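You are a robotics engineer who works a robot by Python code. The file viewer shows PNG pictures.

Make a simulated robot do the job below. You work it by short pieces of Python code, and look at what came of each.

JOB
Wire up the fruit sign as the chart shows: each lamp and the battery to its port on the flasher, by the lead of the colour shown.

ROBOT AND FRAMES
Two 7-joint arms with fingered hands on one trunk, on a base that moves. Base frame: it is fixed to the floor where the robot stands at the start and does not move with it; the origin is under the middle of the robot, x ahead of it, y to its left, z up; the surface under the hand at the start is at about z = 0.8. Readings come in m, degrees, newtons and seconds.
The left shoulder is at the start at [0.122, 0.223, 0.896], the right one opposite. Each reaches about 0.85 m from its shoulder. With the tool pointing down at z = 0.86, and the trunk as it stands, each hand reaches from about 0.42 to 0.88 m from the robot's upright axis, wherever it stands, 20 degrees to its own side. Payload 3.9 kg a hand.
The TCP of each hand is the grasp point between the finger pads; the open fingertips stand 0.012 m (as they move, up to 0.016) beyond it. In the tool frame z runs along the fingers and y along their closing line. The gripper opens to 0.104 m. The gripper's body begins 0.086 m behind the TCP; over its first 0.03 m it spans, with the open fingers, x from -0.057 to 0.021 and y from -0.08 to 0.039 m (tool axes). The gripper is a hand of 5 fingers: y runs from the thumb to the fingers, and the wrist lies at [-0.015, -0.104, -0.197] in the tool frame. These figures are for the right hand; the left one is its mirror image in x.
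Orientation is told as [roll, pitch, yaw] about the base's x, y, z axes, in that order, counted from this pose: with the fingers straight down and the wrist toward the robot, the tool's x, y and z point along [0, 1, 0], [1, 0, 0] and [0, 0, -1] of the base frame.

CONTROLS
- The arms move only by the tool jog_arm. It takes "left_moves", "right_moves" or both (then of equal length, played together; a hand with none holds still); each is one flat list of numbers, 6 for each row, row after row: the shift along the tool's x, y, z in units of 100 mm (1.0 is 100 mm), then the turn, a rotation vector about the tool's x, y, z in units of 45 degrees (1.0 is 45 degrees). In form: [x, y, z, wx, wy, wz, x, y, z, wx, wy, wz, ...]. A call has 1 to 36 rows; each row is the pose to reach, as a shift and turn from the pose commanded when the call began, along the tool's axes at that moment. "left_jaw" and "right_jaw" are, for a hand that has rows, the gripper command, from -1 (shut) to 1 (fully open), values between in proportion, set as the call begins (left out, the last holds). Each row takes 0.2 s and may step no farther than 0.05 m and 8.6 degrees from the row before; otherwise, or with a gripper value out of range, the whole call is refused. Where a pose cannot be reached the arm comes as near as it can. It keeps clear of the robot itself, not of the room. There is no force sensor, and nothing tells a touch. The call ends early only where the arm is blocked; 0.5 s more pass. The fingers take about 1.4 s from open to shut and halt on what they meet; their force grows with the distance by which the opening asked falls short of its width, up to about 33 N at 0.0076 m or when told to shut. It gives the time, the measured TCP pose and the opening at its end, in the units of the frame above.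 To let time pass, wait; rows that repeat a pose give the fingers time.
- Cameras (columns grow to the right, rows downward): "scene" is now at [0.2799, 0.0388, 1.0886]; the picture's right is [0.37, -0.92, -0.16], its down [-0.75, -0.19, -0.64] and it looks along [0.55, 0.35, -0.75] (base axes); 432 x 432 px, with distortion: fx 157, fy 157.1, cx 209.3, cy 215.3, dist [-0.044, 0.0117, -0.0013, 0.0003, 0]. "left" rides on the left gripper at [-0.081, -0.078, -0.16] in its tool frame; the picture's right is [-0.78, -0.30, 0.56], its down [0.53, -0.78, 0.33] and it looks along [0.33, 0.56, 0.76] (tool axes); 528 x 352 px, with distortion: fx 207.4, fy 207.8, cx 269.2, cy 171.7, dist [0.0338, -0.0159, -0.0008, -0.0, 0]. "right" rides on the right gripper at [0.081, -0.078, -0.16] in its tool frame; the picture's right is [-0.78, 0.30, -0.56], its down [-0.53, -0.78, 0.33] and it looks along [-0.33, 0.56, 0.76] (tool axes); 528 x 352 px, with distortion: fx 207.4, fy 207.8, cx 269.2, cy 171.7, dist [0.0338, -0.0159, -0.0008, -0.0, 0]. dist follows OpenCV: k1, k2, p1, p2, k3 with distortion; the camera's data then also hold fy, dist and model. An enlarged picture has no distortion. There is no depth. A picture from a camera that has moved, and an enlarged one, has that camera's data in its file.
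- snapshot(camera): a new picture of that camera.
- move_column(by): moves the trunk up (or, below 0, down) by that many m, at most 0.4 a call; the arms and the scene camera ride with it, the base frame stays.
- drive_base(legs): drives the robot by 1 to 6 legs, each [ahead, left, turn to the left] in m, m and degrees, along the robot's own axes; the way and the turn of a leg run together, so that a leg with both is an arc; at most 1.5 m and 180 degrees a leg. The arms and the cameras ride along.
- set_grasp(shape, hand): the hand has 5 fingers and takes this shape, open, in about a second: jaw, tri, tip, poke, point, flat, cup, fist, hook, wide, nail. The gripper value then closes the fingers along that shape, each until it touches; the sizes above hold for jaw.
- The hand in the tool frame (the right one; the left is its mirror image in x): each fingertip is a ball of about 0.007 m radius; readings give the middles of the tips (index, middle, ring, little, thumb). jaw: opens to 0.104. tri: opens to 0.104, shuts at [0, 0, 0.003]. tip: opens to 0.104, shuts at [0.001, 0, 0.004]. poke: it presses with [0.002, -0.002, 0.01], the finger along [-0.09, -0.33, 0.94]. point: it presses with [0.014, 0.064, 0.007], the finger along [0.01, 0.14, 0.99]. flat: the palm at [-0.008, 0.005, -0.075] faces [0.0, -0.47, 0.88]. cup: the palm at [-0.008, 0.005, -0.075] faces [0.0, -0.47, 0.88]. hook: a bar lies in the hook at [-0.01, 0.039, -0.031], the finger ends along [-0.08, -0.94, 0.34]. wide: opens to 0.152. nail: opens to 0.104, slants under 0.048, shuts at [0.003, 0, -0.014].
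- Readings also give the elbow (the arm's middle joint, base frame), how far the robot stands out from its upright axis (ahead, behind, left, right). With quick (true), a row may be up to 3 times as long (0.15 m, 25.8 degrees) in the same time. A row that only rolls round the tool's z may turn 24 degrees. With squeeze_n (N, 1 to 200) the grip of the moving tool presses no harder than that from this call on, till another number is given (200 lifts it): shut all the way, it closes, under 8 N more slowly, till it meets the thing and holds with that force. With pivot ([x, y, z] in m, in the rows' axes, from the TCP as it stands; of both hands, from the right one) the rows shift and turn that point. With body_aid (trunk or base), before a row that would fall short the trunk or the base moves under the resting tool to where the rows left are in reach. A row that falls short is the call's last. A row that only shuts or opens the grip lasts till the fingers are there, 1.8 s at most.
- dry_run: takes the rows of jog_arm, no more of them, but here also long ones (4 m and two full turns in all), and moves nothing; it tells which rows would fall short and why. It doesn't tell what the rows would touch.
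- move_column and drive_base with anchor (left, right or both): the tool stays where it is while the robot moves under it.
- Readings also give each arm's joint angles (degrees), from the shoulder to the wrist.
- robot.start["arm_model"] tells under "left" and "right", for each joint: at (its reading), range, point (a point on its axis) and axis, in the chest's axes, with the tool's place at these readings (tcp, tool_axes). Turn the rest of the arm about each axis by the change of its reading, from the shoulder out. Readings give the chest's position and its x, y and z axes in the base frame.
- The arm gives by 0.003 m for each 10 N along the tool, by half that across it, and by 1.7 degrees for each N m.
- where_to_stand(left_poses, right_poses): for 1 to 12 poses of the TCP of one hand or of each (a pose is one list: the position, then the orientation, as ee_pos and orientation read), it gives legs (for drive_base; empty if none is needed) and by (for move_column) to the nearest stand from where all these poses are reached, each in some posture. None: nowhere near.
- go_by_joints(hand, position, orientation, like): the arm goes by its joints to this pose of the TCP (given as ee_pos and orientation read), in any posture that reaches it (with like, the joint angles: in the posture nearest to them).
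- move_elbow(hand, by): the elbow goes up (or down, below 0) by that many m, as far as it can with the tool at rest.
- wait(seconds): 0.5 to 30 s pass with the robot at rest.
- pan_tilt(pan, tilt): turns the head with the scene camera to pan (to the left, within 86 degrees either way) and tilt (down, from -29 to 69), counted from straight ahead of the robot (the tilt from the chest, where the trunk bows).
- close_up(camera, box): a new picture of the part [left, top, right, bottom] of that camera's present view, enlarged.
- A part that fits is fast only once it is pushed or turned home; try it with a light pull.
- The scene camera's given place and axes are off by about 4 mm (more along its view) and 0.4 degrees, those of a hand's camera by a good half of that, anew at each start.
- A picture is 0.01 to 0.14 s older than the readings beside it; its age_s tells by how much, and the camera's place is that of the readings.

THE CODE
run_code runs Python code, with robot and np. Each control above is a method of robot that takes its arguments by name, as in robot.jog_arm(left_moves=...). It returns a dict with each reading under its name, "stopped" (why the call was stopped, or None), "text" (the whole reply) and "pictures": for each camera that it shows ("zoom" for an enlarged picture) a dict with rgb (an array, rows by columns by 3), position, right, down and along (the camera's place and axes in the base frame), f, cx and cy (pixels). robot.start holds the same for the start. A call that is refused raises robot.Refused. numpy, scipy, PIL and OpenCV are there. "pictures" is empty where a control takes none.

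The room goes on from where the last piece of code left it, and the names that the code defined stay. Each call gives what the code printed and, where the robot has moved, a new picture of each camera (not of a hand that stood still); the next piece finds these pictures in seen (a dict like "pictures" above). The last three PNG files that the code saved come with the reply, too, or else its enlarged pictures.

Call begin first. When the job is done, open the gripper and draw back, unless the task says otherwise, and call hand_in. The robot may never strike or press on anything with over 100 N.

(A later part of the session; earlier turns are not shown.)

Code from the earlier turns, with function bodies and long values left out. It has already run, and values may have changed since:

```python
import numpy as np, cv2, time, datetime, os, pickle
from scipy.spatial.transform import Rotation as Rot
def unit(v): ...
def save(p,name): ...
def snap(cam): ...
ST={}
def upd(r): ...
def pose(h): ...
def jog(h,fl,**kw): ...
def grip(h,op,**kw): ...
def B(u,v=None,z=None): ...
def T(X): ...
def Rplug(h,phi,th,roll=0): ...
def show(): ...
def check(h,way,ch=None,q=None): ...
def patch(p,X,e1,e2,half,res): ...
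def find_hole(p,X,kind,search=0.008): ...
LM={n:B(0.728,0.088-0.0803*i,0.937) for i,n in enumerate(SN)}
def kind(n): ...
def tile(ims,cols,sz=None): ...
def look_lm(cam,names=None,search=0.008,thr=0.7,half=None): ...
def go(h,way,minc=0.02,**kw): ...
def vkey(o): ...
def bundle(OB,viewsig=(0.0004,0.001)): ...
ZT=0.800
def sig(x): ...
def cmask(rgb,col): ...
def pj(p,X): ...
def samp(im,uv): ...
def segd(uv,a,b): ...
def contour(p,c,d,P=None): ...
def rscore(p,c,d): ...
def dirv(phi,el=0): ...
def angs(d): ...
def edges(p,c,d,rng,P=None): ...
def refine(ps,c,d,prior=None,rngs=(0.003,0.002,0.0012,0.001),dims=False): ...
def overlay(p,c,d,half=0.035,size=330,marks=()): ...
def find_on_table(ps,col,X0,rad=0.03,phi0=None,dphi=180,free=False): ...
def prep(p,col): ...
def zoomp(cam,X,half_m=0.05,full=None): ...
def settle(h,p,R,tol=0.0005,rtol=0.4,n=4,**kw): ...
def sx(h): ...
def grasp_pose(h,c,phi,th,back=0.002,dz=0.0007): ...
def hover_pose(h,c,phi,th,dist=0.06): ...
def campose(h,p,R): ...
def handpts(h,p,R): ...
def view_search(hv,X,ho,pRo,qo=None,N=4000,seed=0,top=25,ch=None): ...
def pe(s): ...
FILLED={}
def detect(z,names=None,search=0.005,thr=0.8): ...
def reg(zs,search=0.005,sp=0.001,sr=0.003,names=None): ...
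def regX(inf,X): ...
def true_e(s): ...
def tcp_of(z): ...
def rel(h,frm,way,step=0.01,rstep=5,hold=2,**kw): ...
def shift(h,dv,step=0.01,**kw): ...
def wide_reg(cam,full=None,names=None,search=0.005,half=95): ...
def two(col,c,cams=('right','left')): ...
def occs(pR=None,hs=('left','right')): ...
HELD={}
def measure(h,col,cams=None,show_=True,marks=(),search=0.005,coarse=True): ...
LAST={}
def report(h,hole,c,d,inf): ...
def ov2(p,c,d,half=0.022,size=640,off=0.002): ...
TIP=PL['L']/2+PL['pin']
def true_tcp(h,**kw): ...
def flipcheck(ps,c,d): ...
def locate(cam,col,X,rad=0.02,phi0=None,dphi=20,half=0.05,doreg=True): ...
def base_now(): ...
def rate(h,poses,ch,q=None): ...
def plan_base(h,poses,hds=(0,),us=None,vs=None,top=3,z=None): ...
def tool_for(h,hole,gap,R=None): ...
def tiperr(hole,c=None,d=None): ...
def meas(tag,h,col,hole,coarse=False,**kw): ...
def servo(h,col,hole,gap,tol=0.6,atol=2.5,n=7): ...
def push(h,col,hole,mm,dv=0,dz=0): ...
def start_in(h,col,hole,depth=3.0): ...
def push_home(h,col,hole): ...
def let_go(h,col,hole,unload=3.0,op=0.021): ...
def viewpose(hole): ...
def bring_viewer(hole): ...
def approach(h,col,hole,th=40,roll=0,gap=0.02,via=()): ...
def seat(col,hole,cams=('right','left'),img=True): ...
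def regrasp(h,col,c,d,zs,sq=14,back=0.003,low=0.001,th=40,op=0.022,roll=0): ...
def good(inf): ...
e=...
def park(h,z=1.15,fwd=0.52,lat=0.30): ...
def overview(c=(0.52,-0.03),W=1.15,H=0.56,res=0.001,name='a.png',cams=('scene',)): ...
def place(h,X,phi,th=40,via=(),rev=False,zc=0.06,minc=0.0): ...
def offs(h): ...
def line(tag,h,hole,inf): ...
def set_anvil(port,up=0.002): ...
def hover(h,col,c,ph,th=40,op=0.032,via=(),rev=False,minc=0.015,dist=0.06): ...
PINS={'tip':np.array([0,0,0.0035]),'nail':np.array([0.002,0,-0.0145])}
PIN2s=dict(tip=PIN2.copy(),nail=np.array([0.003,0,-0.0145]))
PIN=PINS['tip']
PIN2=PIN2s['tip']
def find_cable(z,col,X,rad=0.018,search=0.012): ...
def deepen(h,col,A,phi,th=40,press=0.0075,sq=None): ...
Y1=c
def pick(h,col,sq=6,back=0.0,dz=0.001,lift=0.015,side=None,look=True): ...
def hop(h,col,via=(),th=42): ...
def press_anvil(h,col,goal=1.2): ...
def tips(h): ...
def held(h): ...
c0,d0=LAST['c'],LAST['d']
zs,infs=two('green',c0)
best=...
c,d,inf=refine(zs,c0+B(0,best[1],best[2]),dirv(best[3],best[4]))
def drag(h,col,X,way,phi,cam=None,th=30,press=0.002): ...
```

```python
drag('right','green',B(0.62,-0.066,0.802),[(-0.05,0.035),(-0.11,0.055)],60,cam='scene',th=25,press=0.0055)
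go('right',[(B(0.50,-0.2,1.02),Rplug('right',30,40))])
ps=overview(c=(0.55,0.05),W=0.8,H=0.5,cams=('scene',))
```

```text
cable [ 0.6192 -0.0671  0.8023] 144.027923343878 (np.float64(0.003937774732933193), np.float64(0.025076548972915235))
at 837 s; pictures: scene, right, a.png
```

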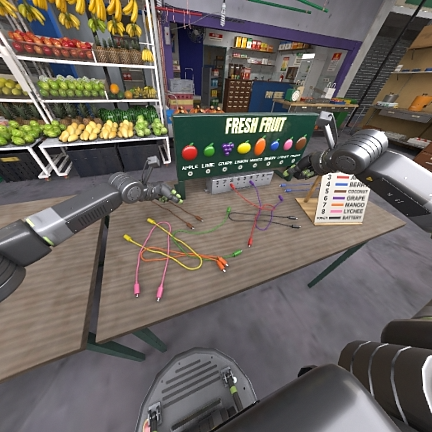

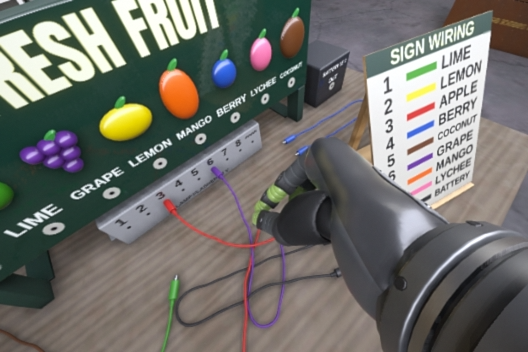

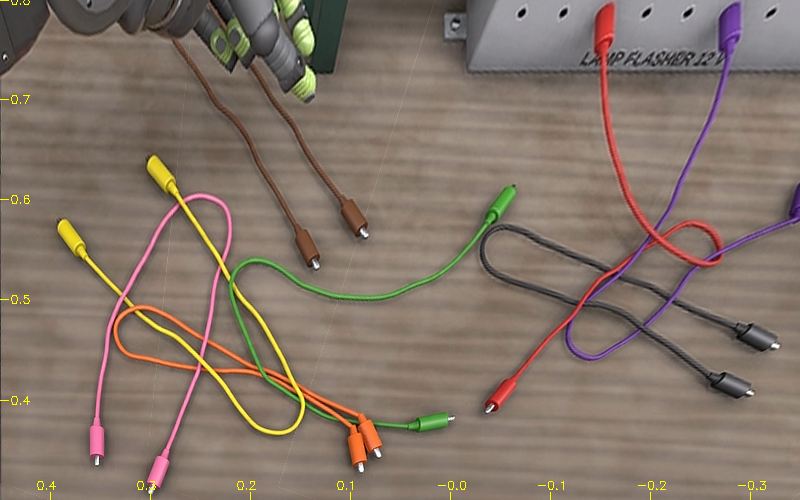

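```python
drag('right','black',B(0.572,-0.062,0.802),[(-0.025,-0.02),(-0.05,-0.045)],40,cam='right',th=25,press=0.0055)
def shape(h,s):
    global PIN,PIN2
    if ST[h+'_shape']!=s: upd(robot.set_grasp(shape=s,hand=h))
    PIN=PINS[s]*sx(h); PIN2=PIN2s[s]
shift('right',B(0,0,0.05),0.02); shape('right','nail'); grip('right',0.028,squeeze_n=5); grip('right',0.028)
c,d,z,inf=locate('left','green',B(0.595,-0.048,0.807),0.03); ph=angs(d)[0]; G1=c
c,d=hover('right','green',c,ph,th=22,dist=0.045,minc=0.008,op=0.028); show()
```

```text
cable [ 0.5756 -0.0625  0.8023] 82.28231175017666 (np.float64(0.005469829786791774), np.float64(0.025376985824081738))
locate left green [ 0.5927 -0.0489] -36.9 {'n': [46], 'med': 0.038, 'sc': [0.7], 'blob': 1, 'reg': 8}
locate right green [ 0.5923 -0.0485] -36.5 {'n': [50], 'med': 0.164, 'sc': [0.8], 'blob': 1, 'reg': 5}
left T [0.6336 0.1645 0.8874] o [-48.0, 8.1, 23.1] open 0.0283 q [92.0, 13.7, -84.2, 68.9, 74.5, -39.5, 78.1] elb [0.354  0.5561 1.0208]
right T [ 0.5901 -0.0214  0.8347] o [21.9, 0.0, -104.0] open 0.0279 q [106.5, 22.4, -113.5, 65.0, -101.7, 107.0, -6.8] elb [ 0.3396 -0.0544  1.0896]
base T [-0.024   0.2783] -0.25 chest [-0.0041  0.2752  1.0632] trav [-0.182, 0.21] t 853.8
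at 854 s; pictures: scene, right, a.png
```

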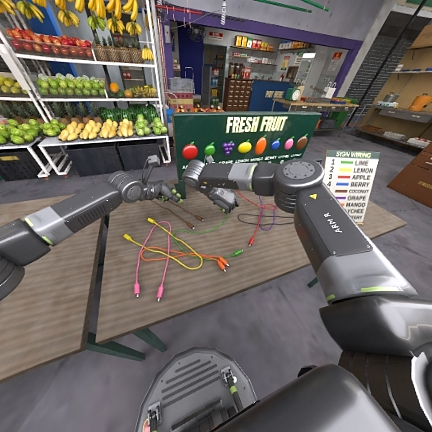

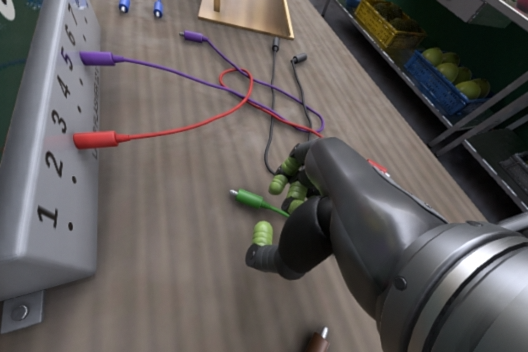

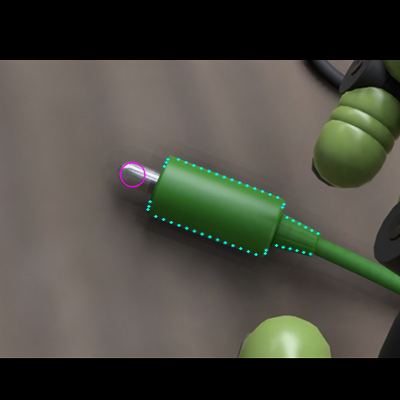

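```python
def occs(pR=None,hs=('left','right')):
    out=[]
    for h in hs:
        p,R=pR if pR is not None else pose(h); t=np.array(ST[h+'_fingertips']); s=1 if h=='right' else -1; W=lambda x:p+R@x
        if ST[h+'_shape']=='nail':
            i1=t[0]+[0.002*s,0.018,-0.012]; t1=t[4]+[0,-0.022,0.0]
            out+=[(W(t[0]),W(i1),0.008),(W(t[4]),W(t1),0.0098),(W(t1),W(np.array([0.004*s,-0.042,-0.08])),0.012)]
        else:
            i1=t[0]+[0.002*s,0.016,-0.024]; t1=t[4]+[0.001*s,-0.012,-0.026]
            out+=[(W(t[0]),W(i1),0.008),(W(t[4]),W(t1),0.0098),(W(t1),W(np.array([0.004*s,-0.04,-0.08])),0.0135)]
    return out
assert pick('right','green',sq=8,dz=0.0003,back=0.003,lift=0.02)
bring_viewer('p2')
go('right',[(B(0.62,-0.055,0.86),Rplug('right',-20,30)),(B(0.675,-0.06,0.875),Rplug('right',0,42))],step=0.015,rstep=4); upd(robot.wait(seconds=0.5)); print(tips('right'))
LM['edge']=B(0.731,-0.06,0.9075); FILLED['edge']=1
meas('first','right','green','edge',coarse=True); meas('second','right','green','edge')
```

```text
locate right green [ 0.5928 -0.0485] -36.2 {'n': [44], 'med': 0.129, 'sc': [0.67], 'blob': 1, 'reg': 4}
picked 0.0073 [  4.4   9.9 -12.9   2.9 -14.3 -14.9]
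[  4.4   9.9 -12.9   2.9 -14.3 -14.9]
first tip [-41.4   1.4 -13.2] ang -1.5 20.2 hold (-1.5, 2.3, 22.2) n [35, 12] med 0.12 reg [10, 10] op 7.3
second tip [-41.2   1.  -13.5] ang -1.8 20.1 hold (-1.7, 2.3, 22.3) n [36, 12] med 0.12 reg [10, 11] op 7.3
at 864 s; pictures: scene, right, left, a.png
```

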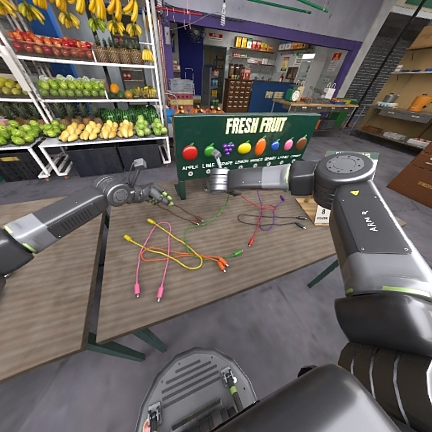

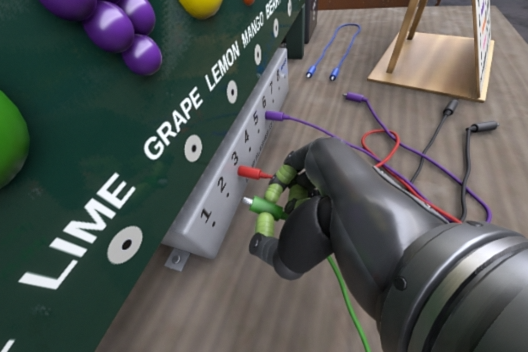

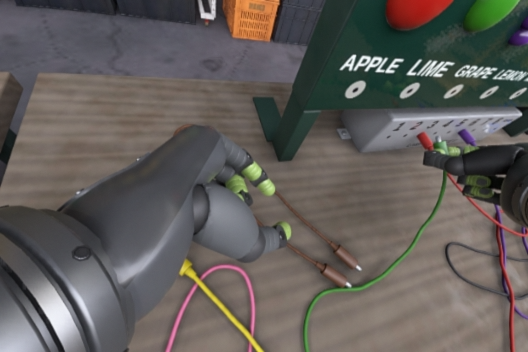

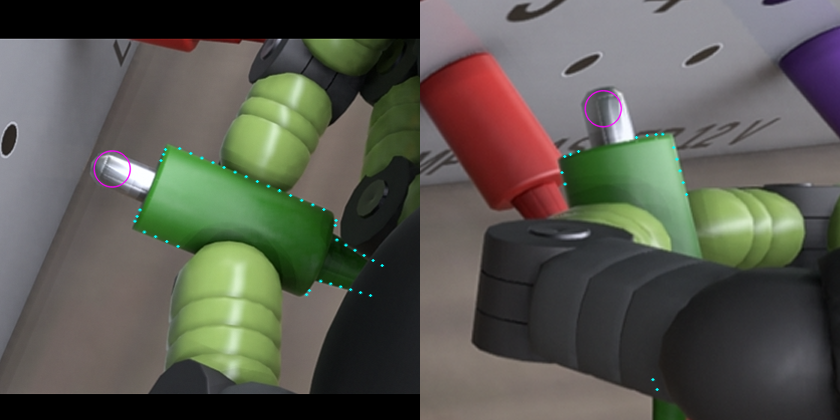

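```python
def pivot(h,col,goal=39.5):
    c,d,cur=LAST['c'],LAST['d'],LAST['cur']; dv=LM['edge']+B(0.005,0,-0.0058)-(c+d*TIP)
    rel(h,cur,[(cur[0]+dv-dirv(0)*0.014-[0,0,0.001],cur[1]),(cur[0]+dv,cur[1])],step=0.008); e=meas('under',h,col,'edge')
    for i in range(7):
        ra=offs(h)[2]
        if ra>goal-1.5: break
        gap=max(0,-4.6-e[2]); dz=gap+float(np.clip((goal-ra)/2.5,1.2,3.0)); e=push(h,col,'edge',float(np.clip(5.3-e[0],-1.5,1.5))-0.3,0,dz)
    shift(h,B(-0.001,0,-0.002),0.003,hold=0); shift(h,B(-0.02,0,-0.002),0.006); return offs(h)
print(pivot('right','green'),tips('right'))
meas('free','right','green','edge')
```

```text
under tip [ 6.  -0.8 -4.7] ang -0.9 22.5 hold (-2.2, 2.3, 20.0) n [34, 13] med 0.12 reg [5, 6] op 7.3
push -1.0 tip [ 5.3 -0.  -3.4] ang 2.2 19.3 hold (-3.5, 2.6, 23.1) n [36, 9] med 0.14 reg [5, 5] op 7.3
push -0.3 tip [ 4.4  3.  -0.2] ang 6.4 19.5 hold (-3.4, 2.5, 22.8) n [31, 5] med 0.12 reg [4, 5] op 7.3
push 0.6 tip [ 6.   1.3 -3.3] ang 5.6 11.3 hold (-5.8, 2.5, 31.1) n [32, 5] med 0.12 reg [4, 5] op 7.2
push -1.0 tip [ 2.6 -1.1 -8.6] ang -7.9 -22.6 hold (0.9, 1.2, 65.2) n [27, 0] med 0.10 reg [5, 7] op 6.9
Traceback (most recent call last):
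  File "code87", line 9, in <module>
    print(pivot('right','green'),tips('right'))
          ~~~~~^^^^^^^^^^^^^^^^^
  File "code87", line 7, in pivot
    gap=max(0,-4.6-e[2]); dz=gap+float(np.clip((goal-ra)/2.5,1.2,3.0)); e=push(h,col,'edge',float(np.clip(5.3-e[0],-1.5,1.5))-0.3,0,dz)
                                                                          ~~~~^^^^^^^^^^^^^^^^^^^^^^^^^^^^^^^^^^^^^^^^^^^^^^^^^^^^^^^^^
RuntimeError: poor fit
at 875 s; pictures: scene, right, a.png
```

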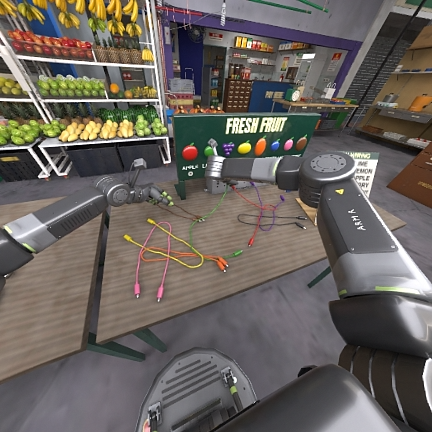

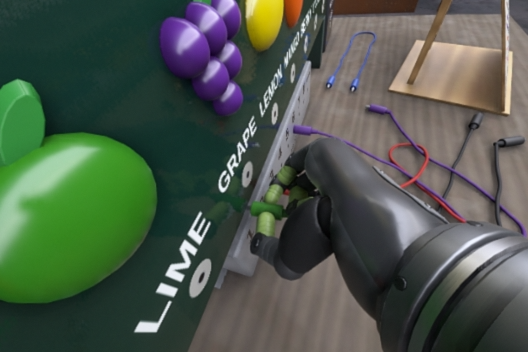

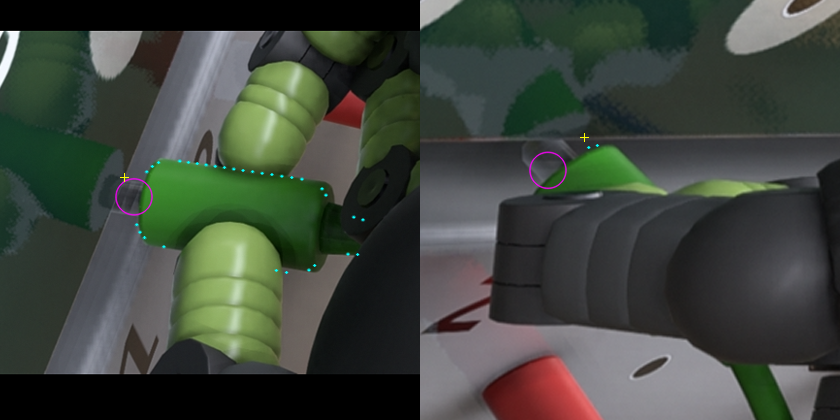

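```python
shift('right',B(-0.001,0,-0.002),0.003,hold=0); shift('right',B(-0.02,0,-0.002),0.006); print(tips('right'))
a=np.radians(38); dt=np.array([np.cos(a),0,np.sin(a)]); HELD['right']=(PIN2+[0,-0.0022,0]+dt*0.0025+np.array([-np.sin(a),0,np.cos(a)])*0.002,dt)
bring_viewer('p1')
approach('right','green','p1',th=40,gap=0.014)
```

```text
[  2.8  10.4 -12.5   1.7 -13.7 -14.2]
first tip [-13.1   0.7  -2.1] ang 6.0 3.7 hold (-6.1, 2.2, 34.3) n [31, 7] med 0.14 reg [9, 11] op 5.6
second tip [-13.1   0.7  -2.2] ang 5.8 3.0 hold (-5.9, 2.2, 35.0) n [29, 7] med 0.12 reg [9, 11] op 5.6
at 880 s; pictures: scene, right, left, a.png
```

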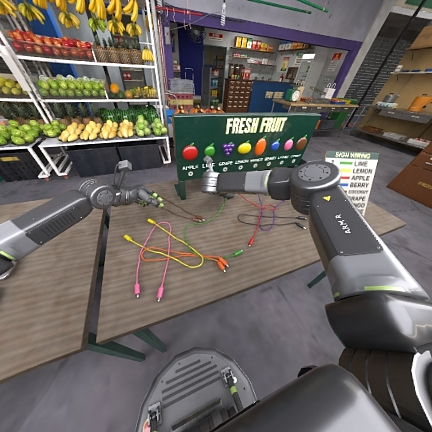

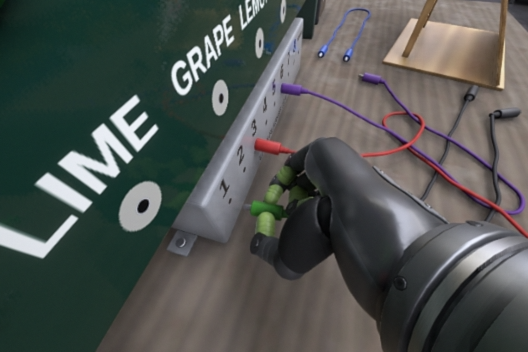

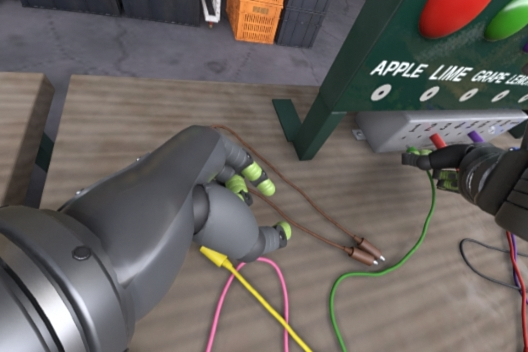

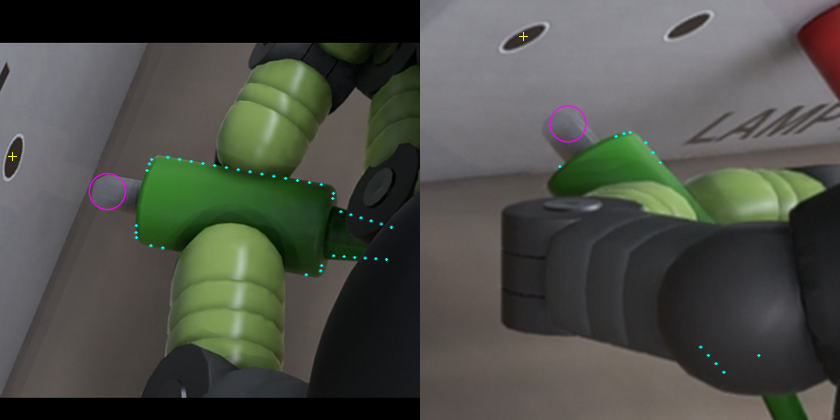

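```python
print(servo('right','green','p1',0.007,tol=1.5,n=3),tips('right'))
print(servo('right','green','p1',0.0013),tips('right'))
e=tiperr('p1')
for i in range(5):
    yaw,pit=angs(LAST['d']); cv,cz=(-0.5*e[1],-0.5*e[2]) if e[0]<0.8 else (np.radians(yaw)*10,np.radians(pit)*10)
    e=push('right','green','p1',1.6,cv,cz); print('    ',tips('right'))
    if e[0]>3.6 or offs('right')[0]<-7.5: break
```

```text
servo tip [-6.7 -1.6 -5.8] ang -5.3 -10.9 hold (-6.2, 3.6, 45.9) n [28, 5] med 0.15 reg [6, 7] op 5.6
servo tip [-8.6  0.7  4.8] ang 2.7 5.8 hold (-4.5, 2.3, 40.2) n [28, 11] med 0.07 reg [6, 11] op 5.6
servo tip [-7.7  1.   0.8] ang 1.7 4.3 hold (-5.7, 2.3, 35.5) n [29, 5] med 0.13 reg [9, 11] op 5.6
False [  2.8  10.4 -12.5   1.7 -13.7 -14.2]
servo tip [-0.2  0.3  1.5] ang 0.3 0.4 hold (-4.1, 2.0, 35.2) n [29, 5] med 0.11 reg [4, 4] op 5.6
servo tip [-0.5  0.7  2. ] ang -0.8 1.9 hold (-4.0, 2.5, 33.8) n [31, 5] med 0.12 reg [1, 4] op 5.3
Traceback (most recent call last):
  File "code89", line 2, in <module>
    print(servo('right','green','p1',0.0013),tips('right'))
          ~~~~~^^^^^^^^^^^^^^^^^^^^^^^^^^^^^
RuntimeError: poor fit
at 885 s; pictures: scene, right, a.png
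```

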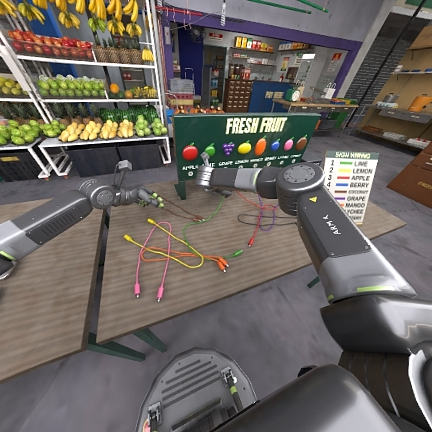

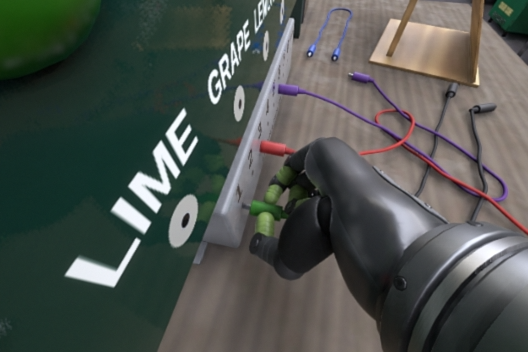

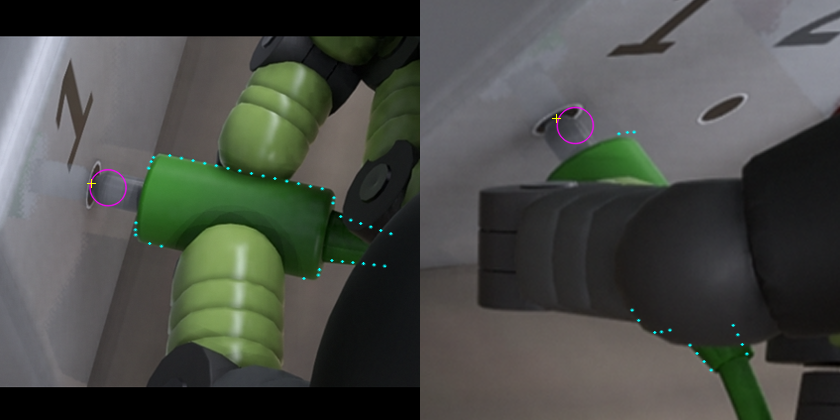

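```python
shift('right',B(-0.004,0,0),0.002)
def viewpose(hole,high=None):
    t=T(LM[hole]); high=(ST['right_shape']=='nail') if high is None else high
    if high: return B(0.645,t[1]+0.245,t[2]+0.125),Rplug('left',-92,42,-12)
    return B(0.635,t[1]+0.285,t[2]+0.04),Rplug('left',-90,48,-8)
vp=viewpose('p1'); cam=campose('left',*vp)[0]; w=T(LM['p1']-cam); print(w,np.degrees(np.arctan2(-w[2],np.hypot(w[0],w[1]))),check('left',[vp]))
bring_viewer('p1'); upd(robot.wait(seconds=0.5))
def good(inf): return sum(inf['n'])>=20 and min(inf['n'])>=6 and inf['med']<0.2 and all(r[0]>=1 for r in inf['reg'])
meas('first','right','green','p1',coarse=True); meas('second','right','green','p1')
```

```text
[ 0.1247 -0.2932 -0.3105] 44.2597658729527 ((0.097, 'cam', 'sign'), np.float64(0.0), 35, array([100.,  12., -77.,  59.,  88., -56.,  62.]))
first tip [-4.5 -0.9  0.9] ang -1.2 1.9 hold (-5.0, 2.5, 33.8) n [29, 12] med 0.10 reg [6, 4] op 5.3
second tip [-4.5 -0.9  0.9] ang -1.1 1.6 hold (-5.0, 2.5, 34.1) n [30, 13] med 0.09 reg [6, 4] op 5.3
at 888 s; pictures: scene, right, left, a.png
```

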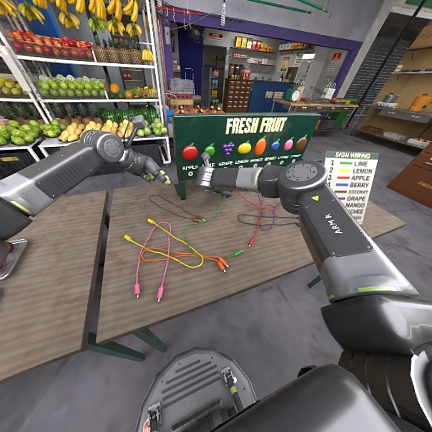

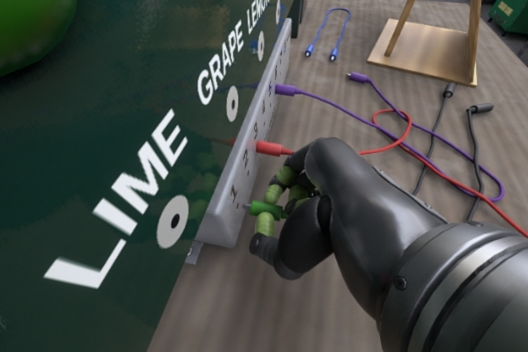

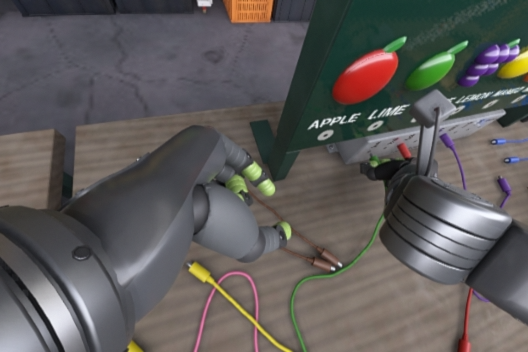

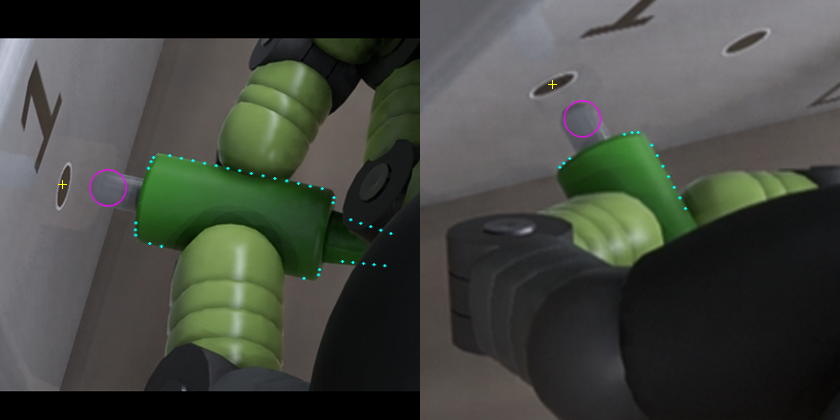

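```python
print(servo('right','green','p1',0.0013,atol=4),tips('right'))
e=tiperr('p1')
for i in range(6):
    yaw,pit=angs(LAST['d']); cv,cz=(-0.5*e[1],-0.5*e[2]) if e[0]<0.8 else (np.radians(yaw)*10,np.radians(pit)*10)
    e=push('right','green','p1',1.6,cv,cz); print('    ',tips('right'))
    if e[0]>3.6 or offs('right')[0]<-7.0: break
```

```text
servo tip [-1.6 -0.2 -0.4] ang -1.2 1.2 hold (-5.3, 2.6, 34.5) n [28, 13] med 0.08 reg [6, 4] op 5.3
True [  4.4   8.8 -12.1   3.2 -13.8 -15.1]
push 1.6 tip [-0.3 -0.2  0.1] ang -2.5 0.3 hold (-4.6, 2.6, 35.4) n [28, 13] med 0.05 reg [5, 4] op 5.4
     [  4.4   8.8 -12.1   3.2 -13.8 -15.1]
push 1.6 tip [ 1.1 -0.3  0.1] ang -2.2 1.7 hold (-4.6, 2.0, 34.0) n [28, 13] med 0.06 reg [4, 4] op 5.7
     [  4.4   8.8 -12.1   2.2 -14.4 -14.2]
push 1.6 tip [ 2.  -0.2  0.2] ang -2.1 1.0 hold (-4.9, 1.6, 34.7) n [29, 12] med 0.07 reg [4, 4] op 5.8
     [  2.4   9.3 -12.7   2.2 -14.4 -14.2]
push 1.6 tip [ 2.5 -0.1  0.4] ang -0.7 0.3 hold (-4.9, 1.4, 35.4) n [29, 12] med 0.06 reg [4, 4] op 5.7
     [  3.2  10.3 -11.8   2.2 -14.4 -14.2]
push 1.6 tip [ 3.4 -0.1  0.3] ang -0.6 0.4 hold (-4.8, 0.9, 35.3) n [29, 12] med 0.07 reg [4, 5] op 5.7
     [  3.2  10.3 -11.8   1.4 -12.7 -15.3]
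push 1.6 tip [3.4 0.5 1. ] ang -1.2 0.3 hold (-4.7, 0.3, 35.3) n [27, 12] med 0.10 reg [1, 5] op 5.7
     [  3.2  10.3 -11.8   1.4 -12.7 -15.3]
at 894 s; pictures: scene, right, a.png
```

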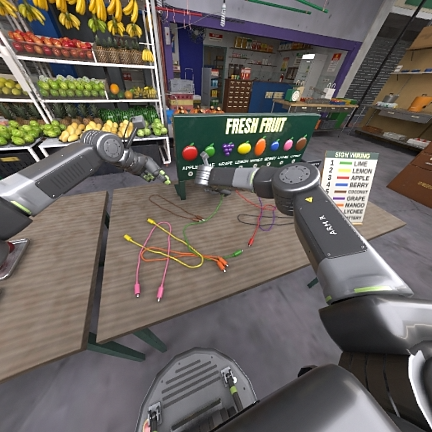

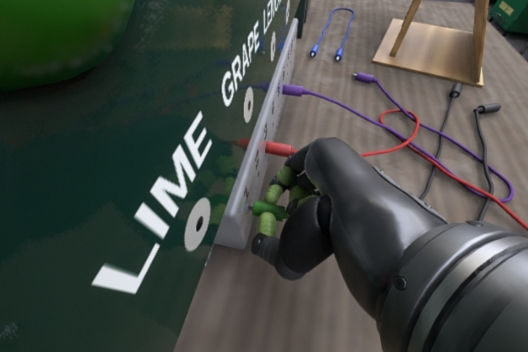

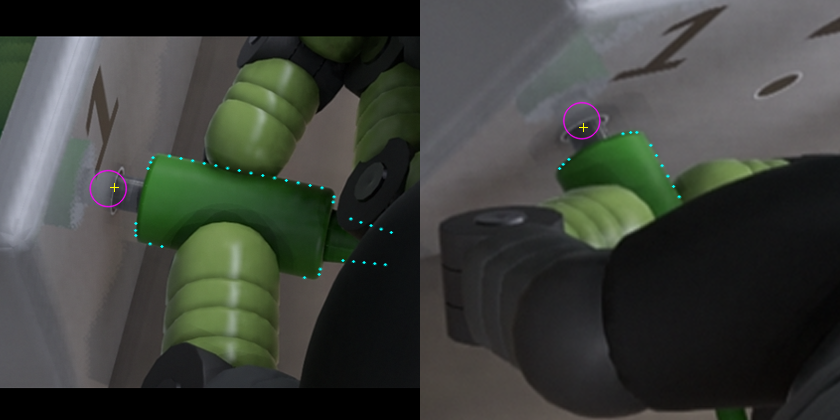

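```python
for i in range(6):
    yaw,pit=angs(LAST['d']); e=push('right','green','p1',1.8,np.radians(yaw)*10,np.radians(pit)*10); print('    ',tips('right'),T(LAST['cur'][0]-LM['p1']).round(4)*1000)
    if e[0]>8.6 or offs('right')[0]<-7.0 or offs('right')[1]<-3.5: break
```

```text
push 1.8 tip [4.2 0.1 0.6] ang -0.6 -0.9 hold (-5.1, -1.2, 36.6) n [27, 9] med 0.07 reg [4, 5] op 5.7
     [  3.2  10.3 -11.8   1.4 -12.7 -15.3] [-11.6  -1.5  -6.9]
push 1.8 tip [ 5.2 -0.6  0.1] ang 0.0 5.6 hold (-6.4, -3.1, 30.1) n [24, 6] med 0.11 reg [3, 5] op 5.6
     [  3.2  10.3 -11.8   1.4 -12.7 -15.3] [-9.3 -1.8 -8.3]
push 1.8 tip [ 4.8 -0.2  0.4] ang -1.1 1.3 hold (-5.1, -5.2, 34.3) n [19, 8] med 0.09 reg [2, 5] op 5.3
     [  3.2  10.3 -11.8   2.3 -14.3 -14.9] [-7.2 -1.8 -7.9]
at 896 s; pictures: scene, right, a.png
```

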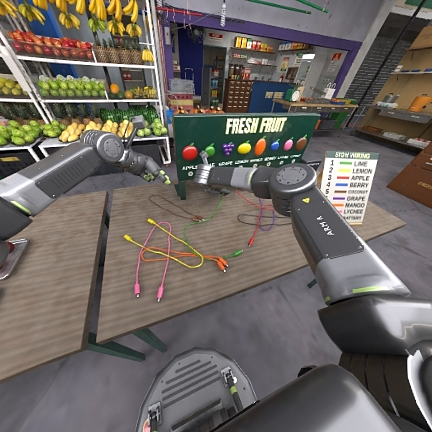

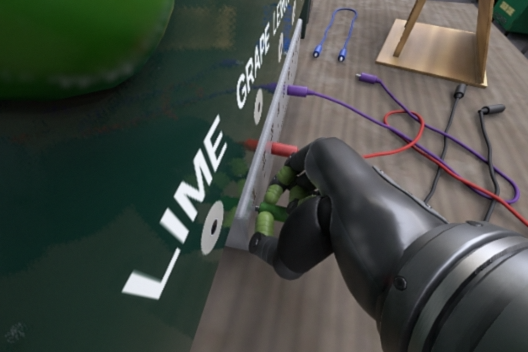

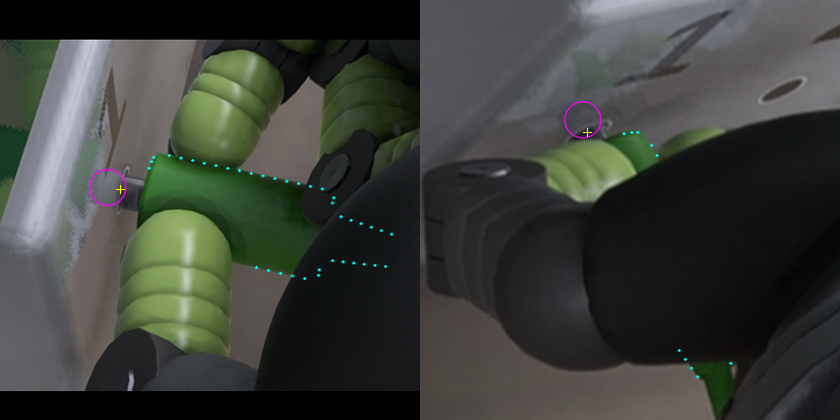

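```python
shift('right',B(-0.002,0,0),0.002); jog('right',[0]*6*4,jaw=0.022/0.052-1); shift('right',B(-0.009,0,0.001),0.003)
c,d,zs,inf=seat('green','p1'); cur=tcp_of(zs[0])
R=Rplug('right',0,39); up=unit(np.array([0,0,1.])-d*d[2]); g=c-d*0.005+up*0.002-R@(PIN2+[0,-0.002,0])
rel('right',cur,[(g,R)],step=0.003); cur,_=true_tcp('right'); print(T(cur[0]-g)*1000)
jog('right',[0]*6*7,jaw=-1,squeeze_n=14); HELD['right']=(cur[1].T@(c-cur[0]),cur[1].T@d); print(tips('right'))
meas('held','right','green','p1',coarse=True)
print(push_home('right','green','p1'))
```

```text
seat p1 green tip [4.5 0.1 0.3] ang -2.3 3.0 {'n': [36, 14], 'med': 0.05, 'sc': [0.56, 0.2]}
[-0.2174 -0.2521  0.7055]
[  3.   10.4 -12.3   3.3 -13.2 -14.8]
held tip [ 4.3 -0.5 -0.4] ang -3.0 3.0 hold (-3.1, 5.0, 35.8) n [35, 21] med 0.09 reg [7, 5] op 7.5
push 2.0 tip [ 4.3 -0.5 -0.4] ang -2.6 2.9 hold (-3.0, 4.9, 35.9) n [35, 23] med 0.06 reg [7, 5] op 7.5
push 2.0 tip [ 4.6 -0.2  0.1] ang 1.3 4.1 hold (-3.3, 3.8, 34.7) n [32, 21] med 0.09 reg [2, 5] op 7.6
push 2.0 tip [ 4.9 -0.1  0.1] ang 1.8 3.9 hold (-3.6, 3.5, 34.8) n [33, 21] med 0.07 reg [2, 5] op 7.5
push 2.0 tip [5.4 0.2 0.6] ang 2.0 3.4 hold (-4.1, 1.9, 35.3) n [29, 18] med 0.08 reg [6, 5] op 7.4
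push 2.0 tip [6.7 1.3 2.5] ang 4.6 5.9 hold (-4.7, 0.5, 32.8) n [30, 16] med 0.12 reg [4, 5] op 7.2
push 2.0 tip [7.9 1.3 2.7] ang 4.1 6.1 hold (-4.8, -0.6, 32.6) n [27, 14] med 0.14 reg [5, 5] op 7.1
push 2.0 tip [8.  0.1 0.2] ang -0.2 -2.4 hold (-4.5, -1.9, 41.0) n [22, 12] med 0.03 reg [5, 4] op 7.1
stalled 10.385703658354998
False
at 910 s; pictures: scene, right, a.png
```

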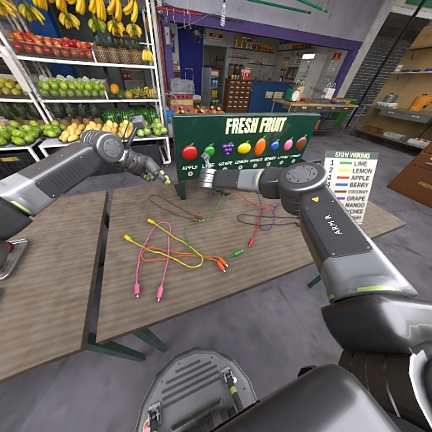

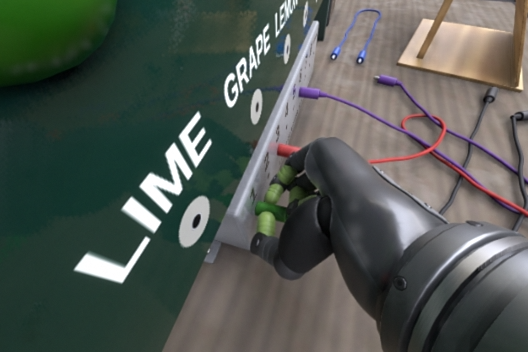

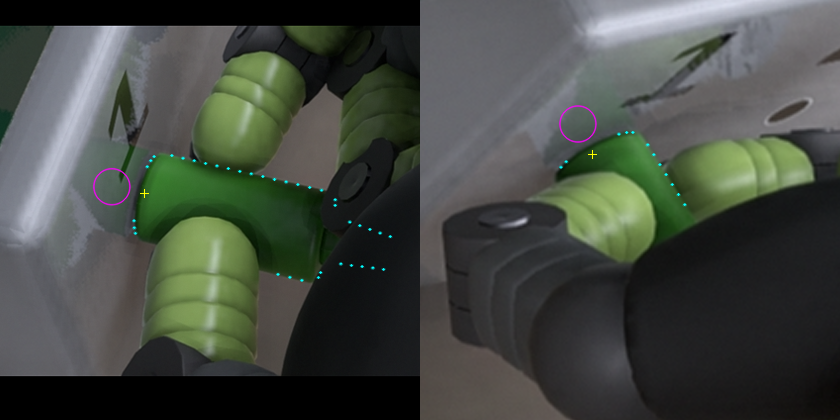

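```python
for i in range(2):
    e=push('right','green','p1',1.2)
    if e[0]>8.8: break
print(let_go('right','green','p1',unload=2.0,op=0.024))
```

```text
push 1.2 tip [ 8.4 -1.2 -0.8] ang -3.5 -2.3 hold (-4.9, -3.8, 40.9) n [22, 10] med 0.07 reg [1, 2] op 8.1
push 1.2 tip [ 8.1 -0.3  0. ] ang -3.0 -3.7 hold (-4.2, -4.1, 42.3) n [20, 9] med 0.03 reg [2, 2] op 8.2
seat p1 green tip [ 8.3 -0.2 -0.1] ang -1.4 1.9 {'n': [42, 13], 'med': 0.055, 'sc': [0.66, 0.19]}
[ 8.3299 -0.2303 -0.0731]
at 916 s; pictures: scene, right, a.png
```

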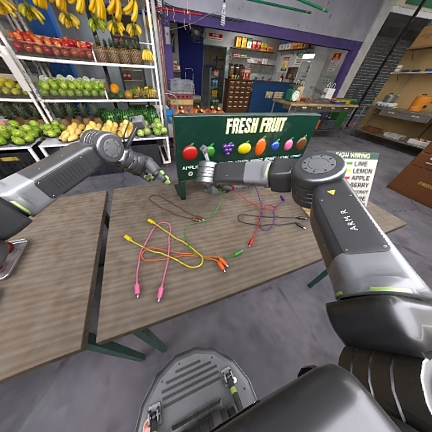

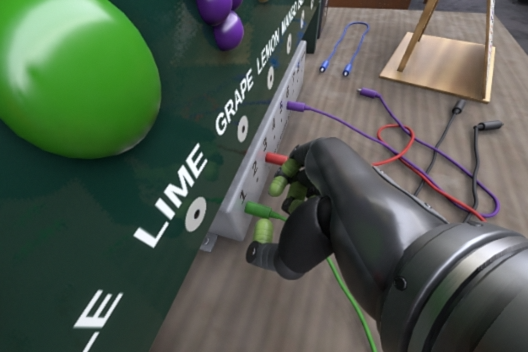

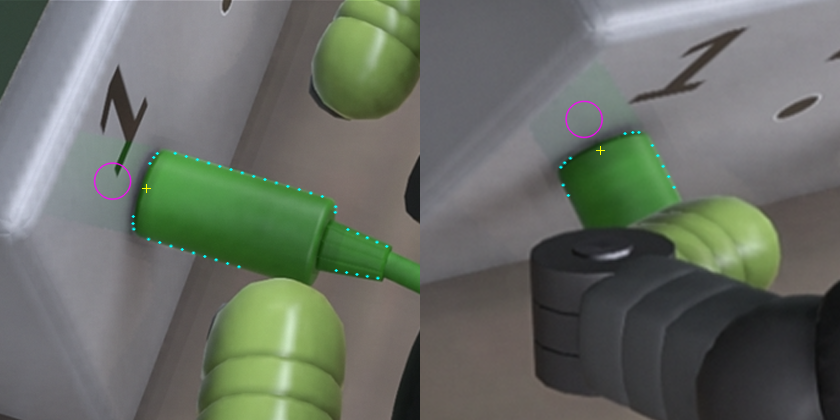

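```python
def finish(h,col,hole,th=42,roll=0,sq=14,op=0.021):
    if ST[h+'_shape']!='tip':
        R=Rplug(h,0,th,roll); p=LM[hole]+B(-0.075,0.0,0.075); go(h,[(p,R)],step=0.015,minc=0.0)
        shape(h,'tip'); grip(h,op); grip(h,op); bring_viewer(hole)
        g=LM[hole]-dirv(0)*0.022-R@PIN2; go(h,[(g+B(-0.025,0.01,0.034),R)],step=0.015,minc=0.0); upd(robot.wait(seconds=0.5))
    c,d,zs,inf=seat(col,hole); e=tiperr(hole,c,d); assert inf['med']<0.2 and sum(inf['n'])>35 and e[0]>2.5 and abs(angs(d)[1])<14
    regrasp(h,col,c,d,zs,sq=sq,th=th,op=op,roll=roll); meas('held',h,col,hole,coarse=False)
    ok=push_home(h,col,hole); e=let_go(h,col,hole,unload=2.5,op=op)
    if e[0]>8.75: FILLED[hole]=col
    return e
print(finish('right','green','p1'))
```

```text
seat p1 green tip [ 8.6 -0.1 -0.2] ang -0.8 2.5 {'n': [40, 48], 'med': 0.085, 'sc': [0.61, 0.74]}
regrasp err [-0.4428 -0.1576  0.0551] 8
held tip [8.4 0.2 0.3] ang 1.5 2.9 hold (1.1, 3.1, 39.0) n [30, 13] med 0.10 reg [8, 8] op 8.9
push 1.5 tip [8.4 0.4 0.5] ang 2.1 3.2 hold (1.0, 2.4, 38.7) n [30, 13] med 0.09 reg [8, 7] op 8.8
push 1.5 tip [8.5 0.2 0.2] ang 2.1 2.6 hold (0.9, 2.2, 39.2) n [30, 13] med 0.09 reg [7, 7] op 8.8
push 1.5 tip [ 8.8  0.1 -0.1] ang 1.4 0.1 hold (1.3, 1.6, 41.7) n [28, 11] med 0.07 reg [6, 4] op 8.8
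push 1.5 tip [9.3 0.1 0.4] ang 1.7 2.4 hold (1.0, 1.6, 39.3) n [28, 11] med 0.07 reg [5, 4] op 8.8
seat p1 green tip [ 9.3 -0.1 -0.4] ang 0.1 -0.0 {'n': [45, 41], 'med': 0.081, 'sc': [0.7, 0.64]}
[ 9.2747 -0.1383 -0.3574]
at 939 s; pictures: scene, right, left, a.png
```

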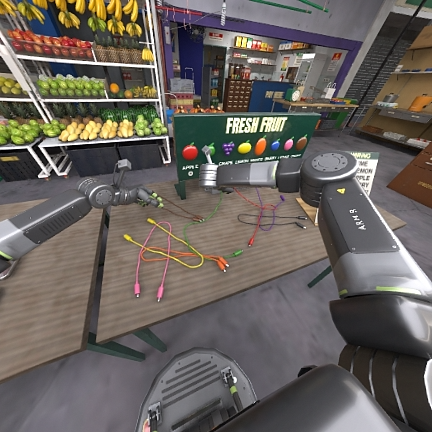

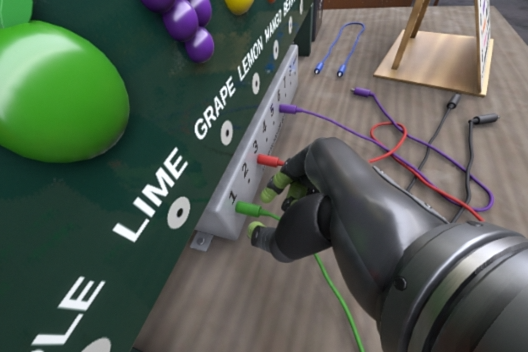

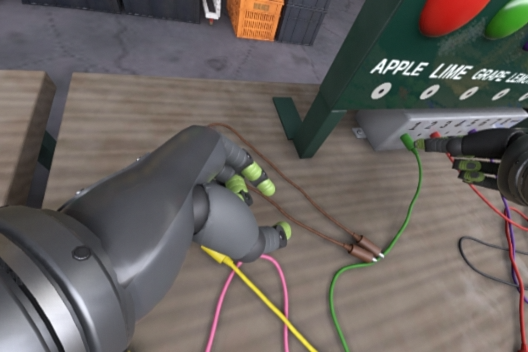

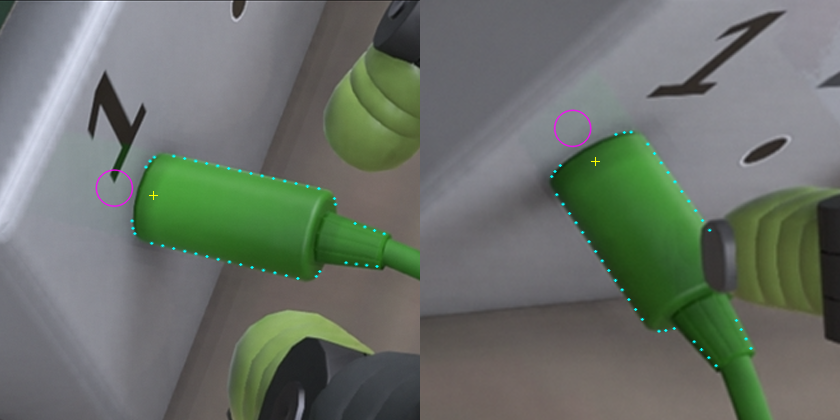

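```python
lib16=r'''
OTH={'left':'right','right':'left'}
def use(h):
    global PIN,PIN2
    s=ST[h+'_shape']; PIN=PINS[s]*sx(h); PIN2=PIN2s[s]
def shape(h,s,op=None):
    if ST[h+'_shape']!=s: upd(robot.set_grasp(shape=s,hand=h))
    use(h)
    if op and abs(ST[h+'_opening']-op)>0.003:
        jog(h,[0]*6*6,jaw=op/0.052-1,squeeze_n=10)
def viewpose(hole,h='right',high=None):
    t=T(LM[hole]); s=sx(h)[0]; hv=OTH[h]; high=(ST[h+'_shape']=='nail') if high is None else high
    if high: return B(0.645,t[1]+s*0.255,t[2]+0.11),Rplug(hv,-92*s,42,-12*s)
    return B(0.635,t[1]+s*0.285,t[2]+0.04),Rplug(hv,-90*s,48,-8*s)
def bring_viewer(hole,h='right',high=None):
    hv=OTH[h]; p,R=viewpose(hole,h,high); p0,R0_=pose(hv); way=[(p,R)]
    if np.linalg.norm(p0-p)<0.004: return
    if p0[2]>p[2]+0.12: way=[(p+B(-0.05,0.03*sx(h)[0],0.10),R)]+way
    go(hv,way)
def good(inf): return sum(inf['n'])>=20 and min(inf['n'])>=6 and inf['med']<0.2 and all(r[0]>=1 for r in inf['reg'])
def set_edge(v): LM['edge']=B(0.731,v,0.9075); FILLED['edge']=1
def nail_pick(h,col,X,phi0=None,th=22,via=None,rev=False,cam='scene',sq=8,back=0.003,rad=0.025,lift=0.02,side=None,dist=0.045):
    use(h)
    if phi0 is None or cam!='none': c,d,z,inf=locate(cam,col,X,rad,phi0,doreg=(cam!='scene')); ph=angs(d)[0]
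    else: c,ph=X,phi0
    hp=hover_pose(h,c,ph+180*rev,th,dist)
    c,d=hover(h,col,c,ph,th=th,dist=dist,minc=0.008,op=0.028,rev=rev,via=[(hp[0]+B(-0.02,0,0.09),hp[1])] if via is None else via)
    assert LAST['inf']['n'][0]>=30 and LAST['inf']['med']<0.25,'hover fit'
    return pick(h,col,sq=sq,dz=0.0003,back=back,lift=lift,side=side)
def to_edge(h,col,v,via=(),th=42):
    use(h); set_edge(v); ct,dt=HELD[h]; R=Rplug(h,0,th); p=LM['edge']+B(-0.03,0,-0.008)-R@(ct+dt*TIP)
    go(h,list(via)+[(p,R)],step=0.015,rstep=4,minc=0.005); assert held(h),'lost'
    bring_viewer('edge',h); upd(robot.wait(seconds=0.5))
    try: meas('first',h,col,'edge',coarse=True)
    except RuntimeError: meas('again',h,col,'edge',coarse=True)
def pivot(h,col,goal=41):
    use(h); c,d,cur=LAST['c'],LAST['d'],LAST['cur']; ra=offs(h)[2]
    if ra<goal-3:
        dv=LM['edge']+B(0.0045,0,-0.0045)-(c+d*TIP); pit=angs(d)[1]; p2=np.radians(pit-(goal-ra)); p1=np.radians(pit); L=TIP+offs(h)[1]/1000-0.002
        rise=L*(np.sin(p1)-np.sin(p2))+0.002; back=L*(np.cos(p2)-np.cos(p1)); P=cur[0]+dv; P2=P+B(-back,0,rise)
        rel(h,cur,[(P-dirv(0)*0.012-[0,0,0.0015],cur[1]),(P-[0,0,0.0015],cur[1])],step=0.007,hold=1)
        rel(h,(P-[0,0,0.0015],cur[1]),[(P2,cur[1])],step=0.002,hold=2)
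        rel(h,(P2,cur[1]),[(P2-[0,0,0.004],cur[1]),(P2+B(-0.02,0,-0.004),cur[1])],step=0.005)
        ct,dt=HELD[h]; Rr=Rot.from_rotvec([0,-sx(h)[0]*np.radians(goal-ra),0]).as_matrix(); piv=ct-dt*offs(h)[1]/1000; HELD[h]=(piv+Rr@(ct-piv),Rr@dt)
        assert held(h),'lost'
        meas('turned',h,col,'edge',coarse=True); meas('turned',h,col,'edge')
    return offs(h)[2]
def nail_start(h,col,hole,depth=4.1,roll=0):
    use(h); th=max(37,offs(h)[2]); bring_viewer(hole,h); approach(h,col,hole,th=th,roll=roll,gap=0.010)
    assert servo(h,col,hole,0.006,tol=1.5,n=3,atol=3.5) and servo(h,col,hole,0.0013,atol=4),'servo'
    e=tiperr(hole); tot=0; a0=offs(h)[1]
    for i in range(9):
        yaw,pit=angs(LAST['d']); cv,cz=(-0.5*e[1],-0.5*e[2]) if e[0]<0.8 else (np.radians(yaw)*10,np.radians(pit)*10)
        e=push(h,col,hole,1.7,cv,cz); tot+=1.7
        if e[0]>depth or offs(h)[0]<-7.2 or offs(h)[1]<-2.5 or (tot>5 and e[0]<0.8): break
    return e[0]>3.4
def let_go(h,col,hole,unload=2.5,op=0.021):
    if unload: shift(h,B(-unload/1000,0,0),0.002)
    jog(h,[0]*6*4,jaw=op/0.052-1)
    shift(h,B(-0.003,0,0.022),0.006); shift(h,B(-0.022,0.012*sx(h)[0],0.012),0.012)
    c,d,zs,inf=seat(col,hole,cams=(h,OTH[h])); LAST.update(c=c,d=d,zs=zs); return tiperr(hole)
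def take(h,col,hole,th=42,roll=0,sq=14,op=0.021,via=()):
    R=Rplug(h,0,th,roll); g=LM[hole]-dirv(0)*0.024-R@PIN2s['tip']
    if ST[h+'_shape']!='tip' or via:
        go(h,list(via)+[(LM[hole]+B(-0.08,0.0,0.07),R)],step=0.02,minc=0.0); shape(h,'tip',op)
    use(h); bring_viewer(hole,h); go(h,[(g+B(-0.025,0.01*sx(h)[0],0.034),R)],step=0.015,minc=0.0); upd(robot.wait(seconds=0.5))
    c,d,zs,inf=seat(col,hole,cams=(h,OTH[h])); e=tiperr(hole,c,d); assert inf['med']<0.2 and sum(inf['n'])>35 and e[0]>2.5 and abs(angs(d)[1])<16,'seat'
    regrasp(h,col,c,d,zs,sq=sq,th=th,op=op,roll=roll,low=0.0015); meas('held',h,col,hole,coarse=False)
def home(h,col,hole,op=0.021):
    ok=push_home(h,col,hole); e=let_go(h,col,hole,op=op)
    if e[0]>8.85 and np.hypot(*angs(LAST['d']))<1.5: FILLED[hole]=col; print('SEATED',hole,col); return True
    return False
def pull_out(h,col,hole):
    yaw,pit=angs(LAST['d']); cur=LAST['cur']; p=cur[0]+B(0,np.radians(yaw)*0.02,np.radians(pit)*0.02)
    rel(h,cur,[(p,cur[1]),(p-dirv(0)*0.022,cur[1])],step=0.003); assert held(h); return meas('out',h,col,hole,coarse=True)
def insert(h,col,hole,th=None,roll=0,via=()):
    use(h); approach_pose=None; bring_viewer(hole,h); approach(h,col,hole,th=th or offs(h)[2],roll=roll,gap=0.012,via=via)
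    assert start_in(h,col,hole),'start'
    return home(h,col,hole)
'''
open('lib16.py','w').write(lib16); exec(lib16)
park('right'); park('left'); shape('right','nail',0.028)
c,d,z,inf=locate('scene','yellow',Y1,0.03,doreg=False); ph=angs(d)[0]
R=Rplug('right',0,41)
b=plan_base('right',[hover_pose('right',c,ph,22),grasp_pose('right',c,ph,22)],us=(-0.08,-0.02),vs=(0.1,0.2,0.3,0.4),top=5)
b=plan_base('right',[grasp_pose('right',LM['lemon']-dirv(0)*0.025,0,41),grasp_pose('right',LM['p2']-dirv(0)*0.025,0,41)],us=(-0.08,-0.02),vs=(0.1,0.2,0.3,0.4),top=5)
ps=overview(c=(0.55,0.05),W=0.9,H=0.56)
```

```text
locate scene yellow [0.6229 0.2897] 41.3 {'n': [43], 'med': 0.245, 'sc': [0.66], 'blob': 1, 'reg': 0}
  base (np.float64(2.55), (-0.024, 0.278, -0.2), 25, (0.126, 'fore', 'table'), array([ 108.,    4., -111.,   80., -120.,   80.,  -41.]))
  base (np.float64(2.39), (-0.02, 0.3, 0.0), 29, (0.126, 'fore', 'table'), array([ 109.,    8., -111.,   85., -120.,   80.,  -40.]))
  base (np.float64(2.34), (-0.02, 0.4, 0.0), 33, (0.126, 'fore', 'table'), array([ 108.,   25., -110.,   96., -126.,   78.,  -44.]))
  base (np.float64(2.33), (-0.08, 0.3, 0.0), 21, (0.126, 'fore', 'table'), array([ 105.,    4., -109.,   68., -120.,   75.,  -51.]))
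  base (np.float64(2.33), (-0.08, 0.4, 0.0), 29, (0.126, 'fore', 'table'), array([ 106.,   20., -109.,   80., -124.,   73.,  -54.]))
  base (np.float64(2.55), (-0.024, 0.278, -0.2), 27, (0.092, 'fore', 'lamps'), array([ 108.,   40., -109.,   64., -131.,   70.,  -40.]))
  base (np.float64(2.39), (-0.02, 0.3, 0.0), 27, (0.092, 'fore', 'lamps'), array([ 108.,   43., -108.,   65., -132.,   69.,  -42.]))
  base (np.float64(2.36), (-0.02, 0.2, 0.0), 28, (0.092, 'fore', 'lamps'), array([ 109.,   34., -111.,   70., -130.,   77.,  -32.]))
  base (np.float64(2.31), (-0.02, 0.1, 0.0), 24, (0.092, 'fore', 'lamps'), array([ 110.,   23., -113.,   68., -126.,   83.,  -25.]))
  base (np.float64(2.2), (-0.02, 0.4, 0.0), 19, (0.092, 'fore', 'lamps'), array([ 105.,   47., -106.,   52., -128.,   57.,  -55.]))
at 952 s; pictures: scene, right, left, a.png
```

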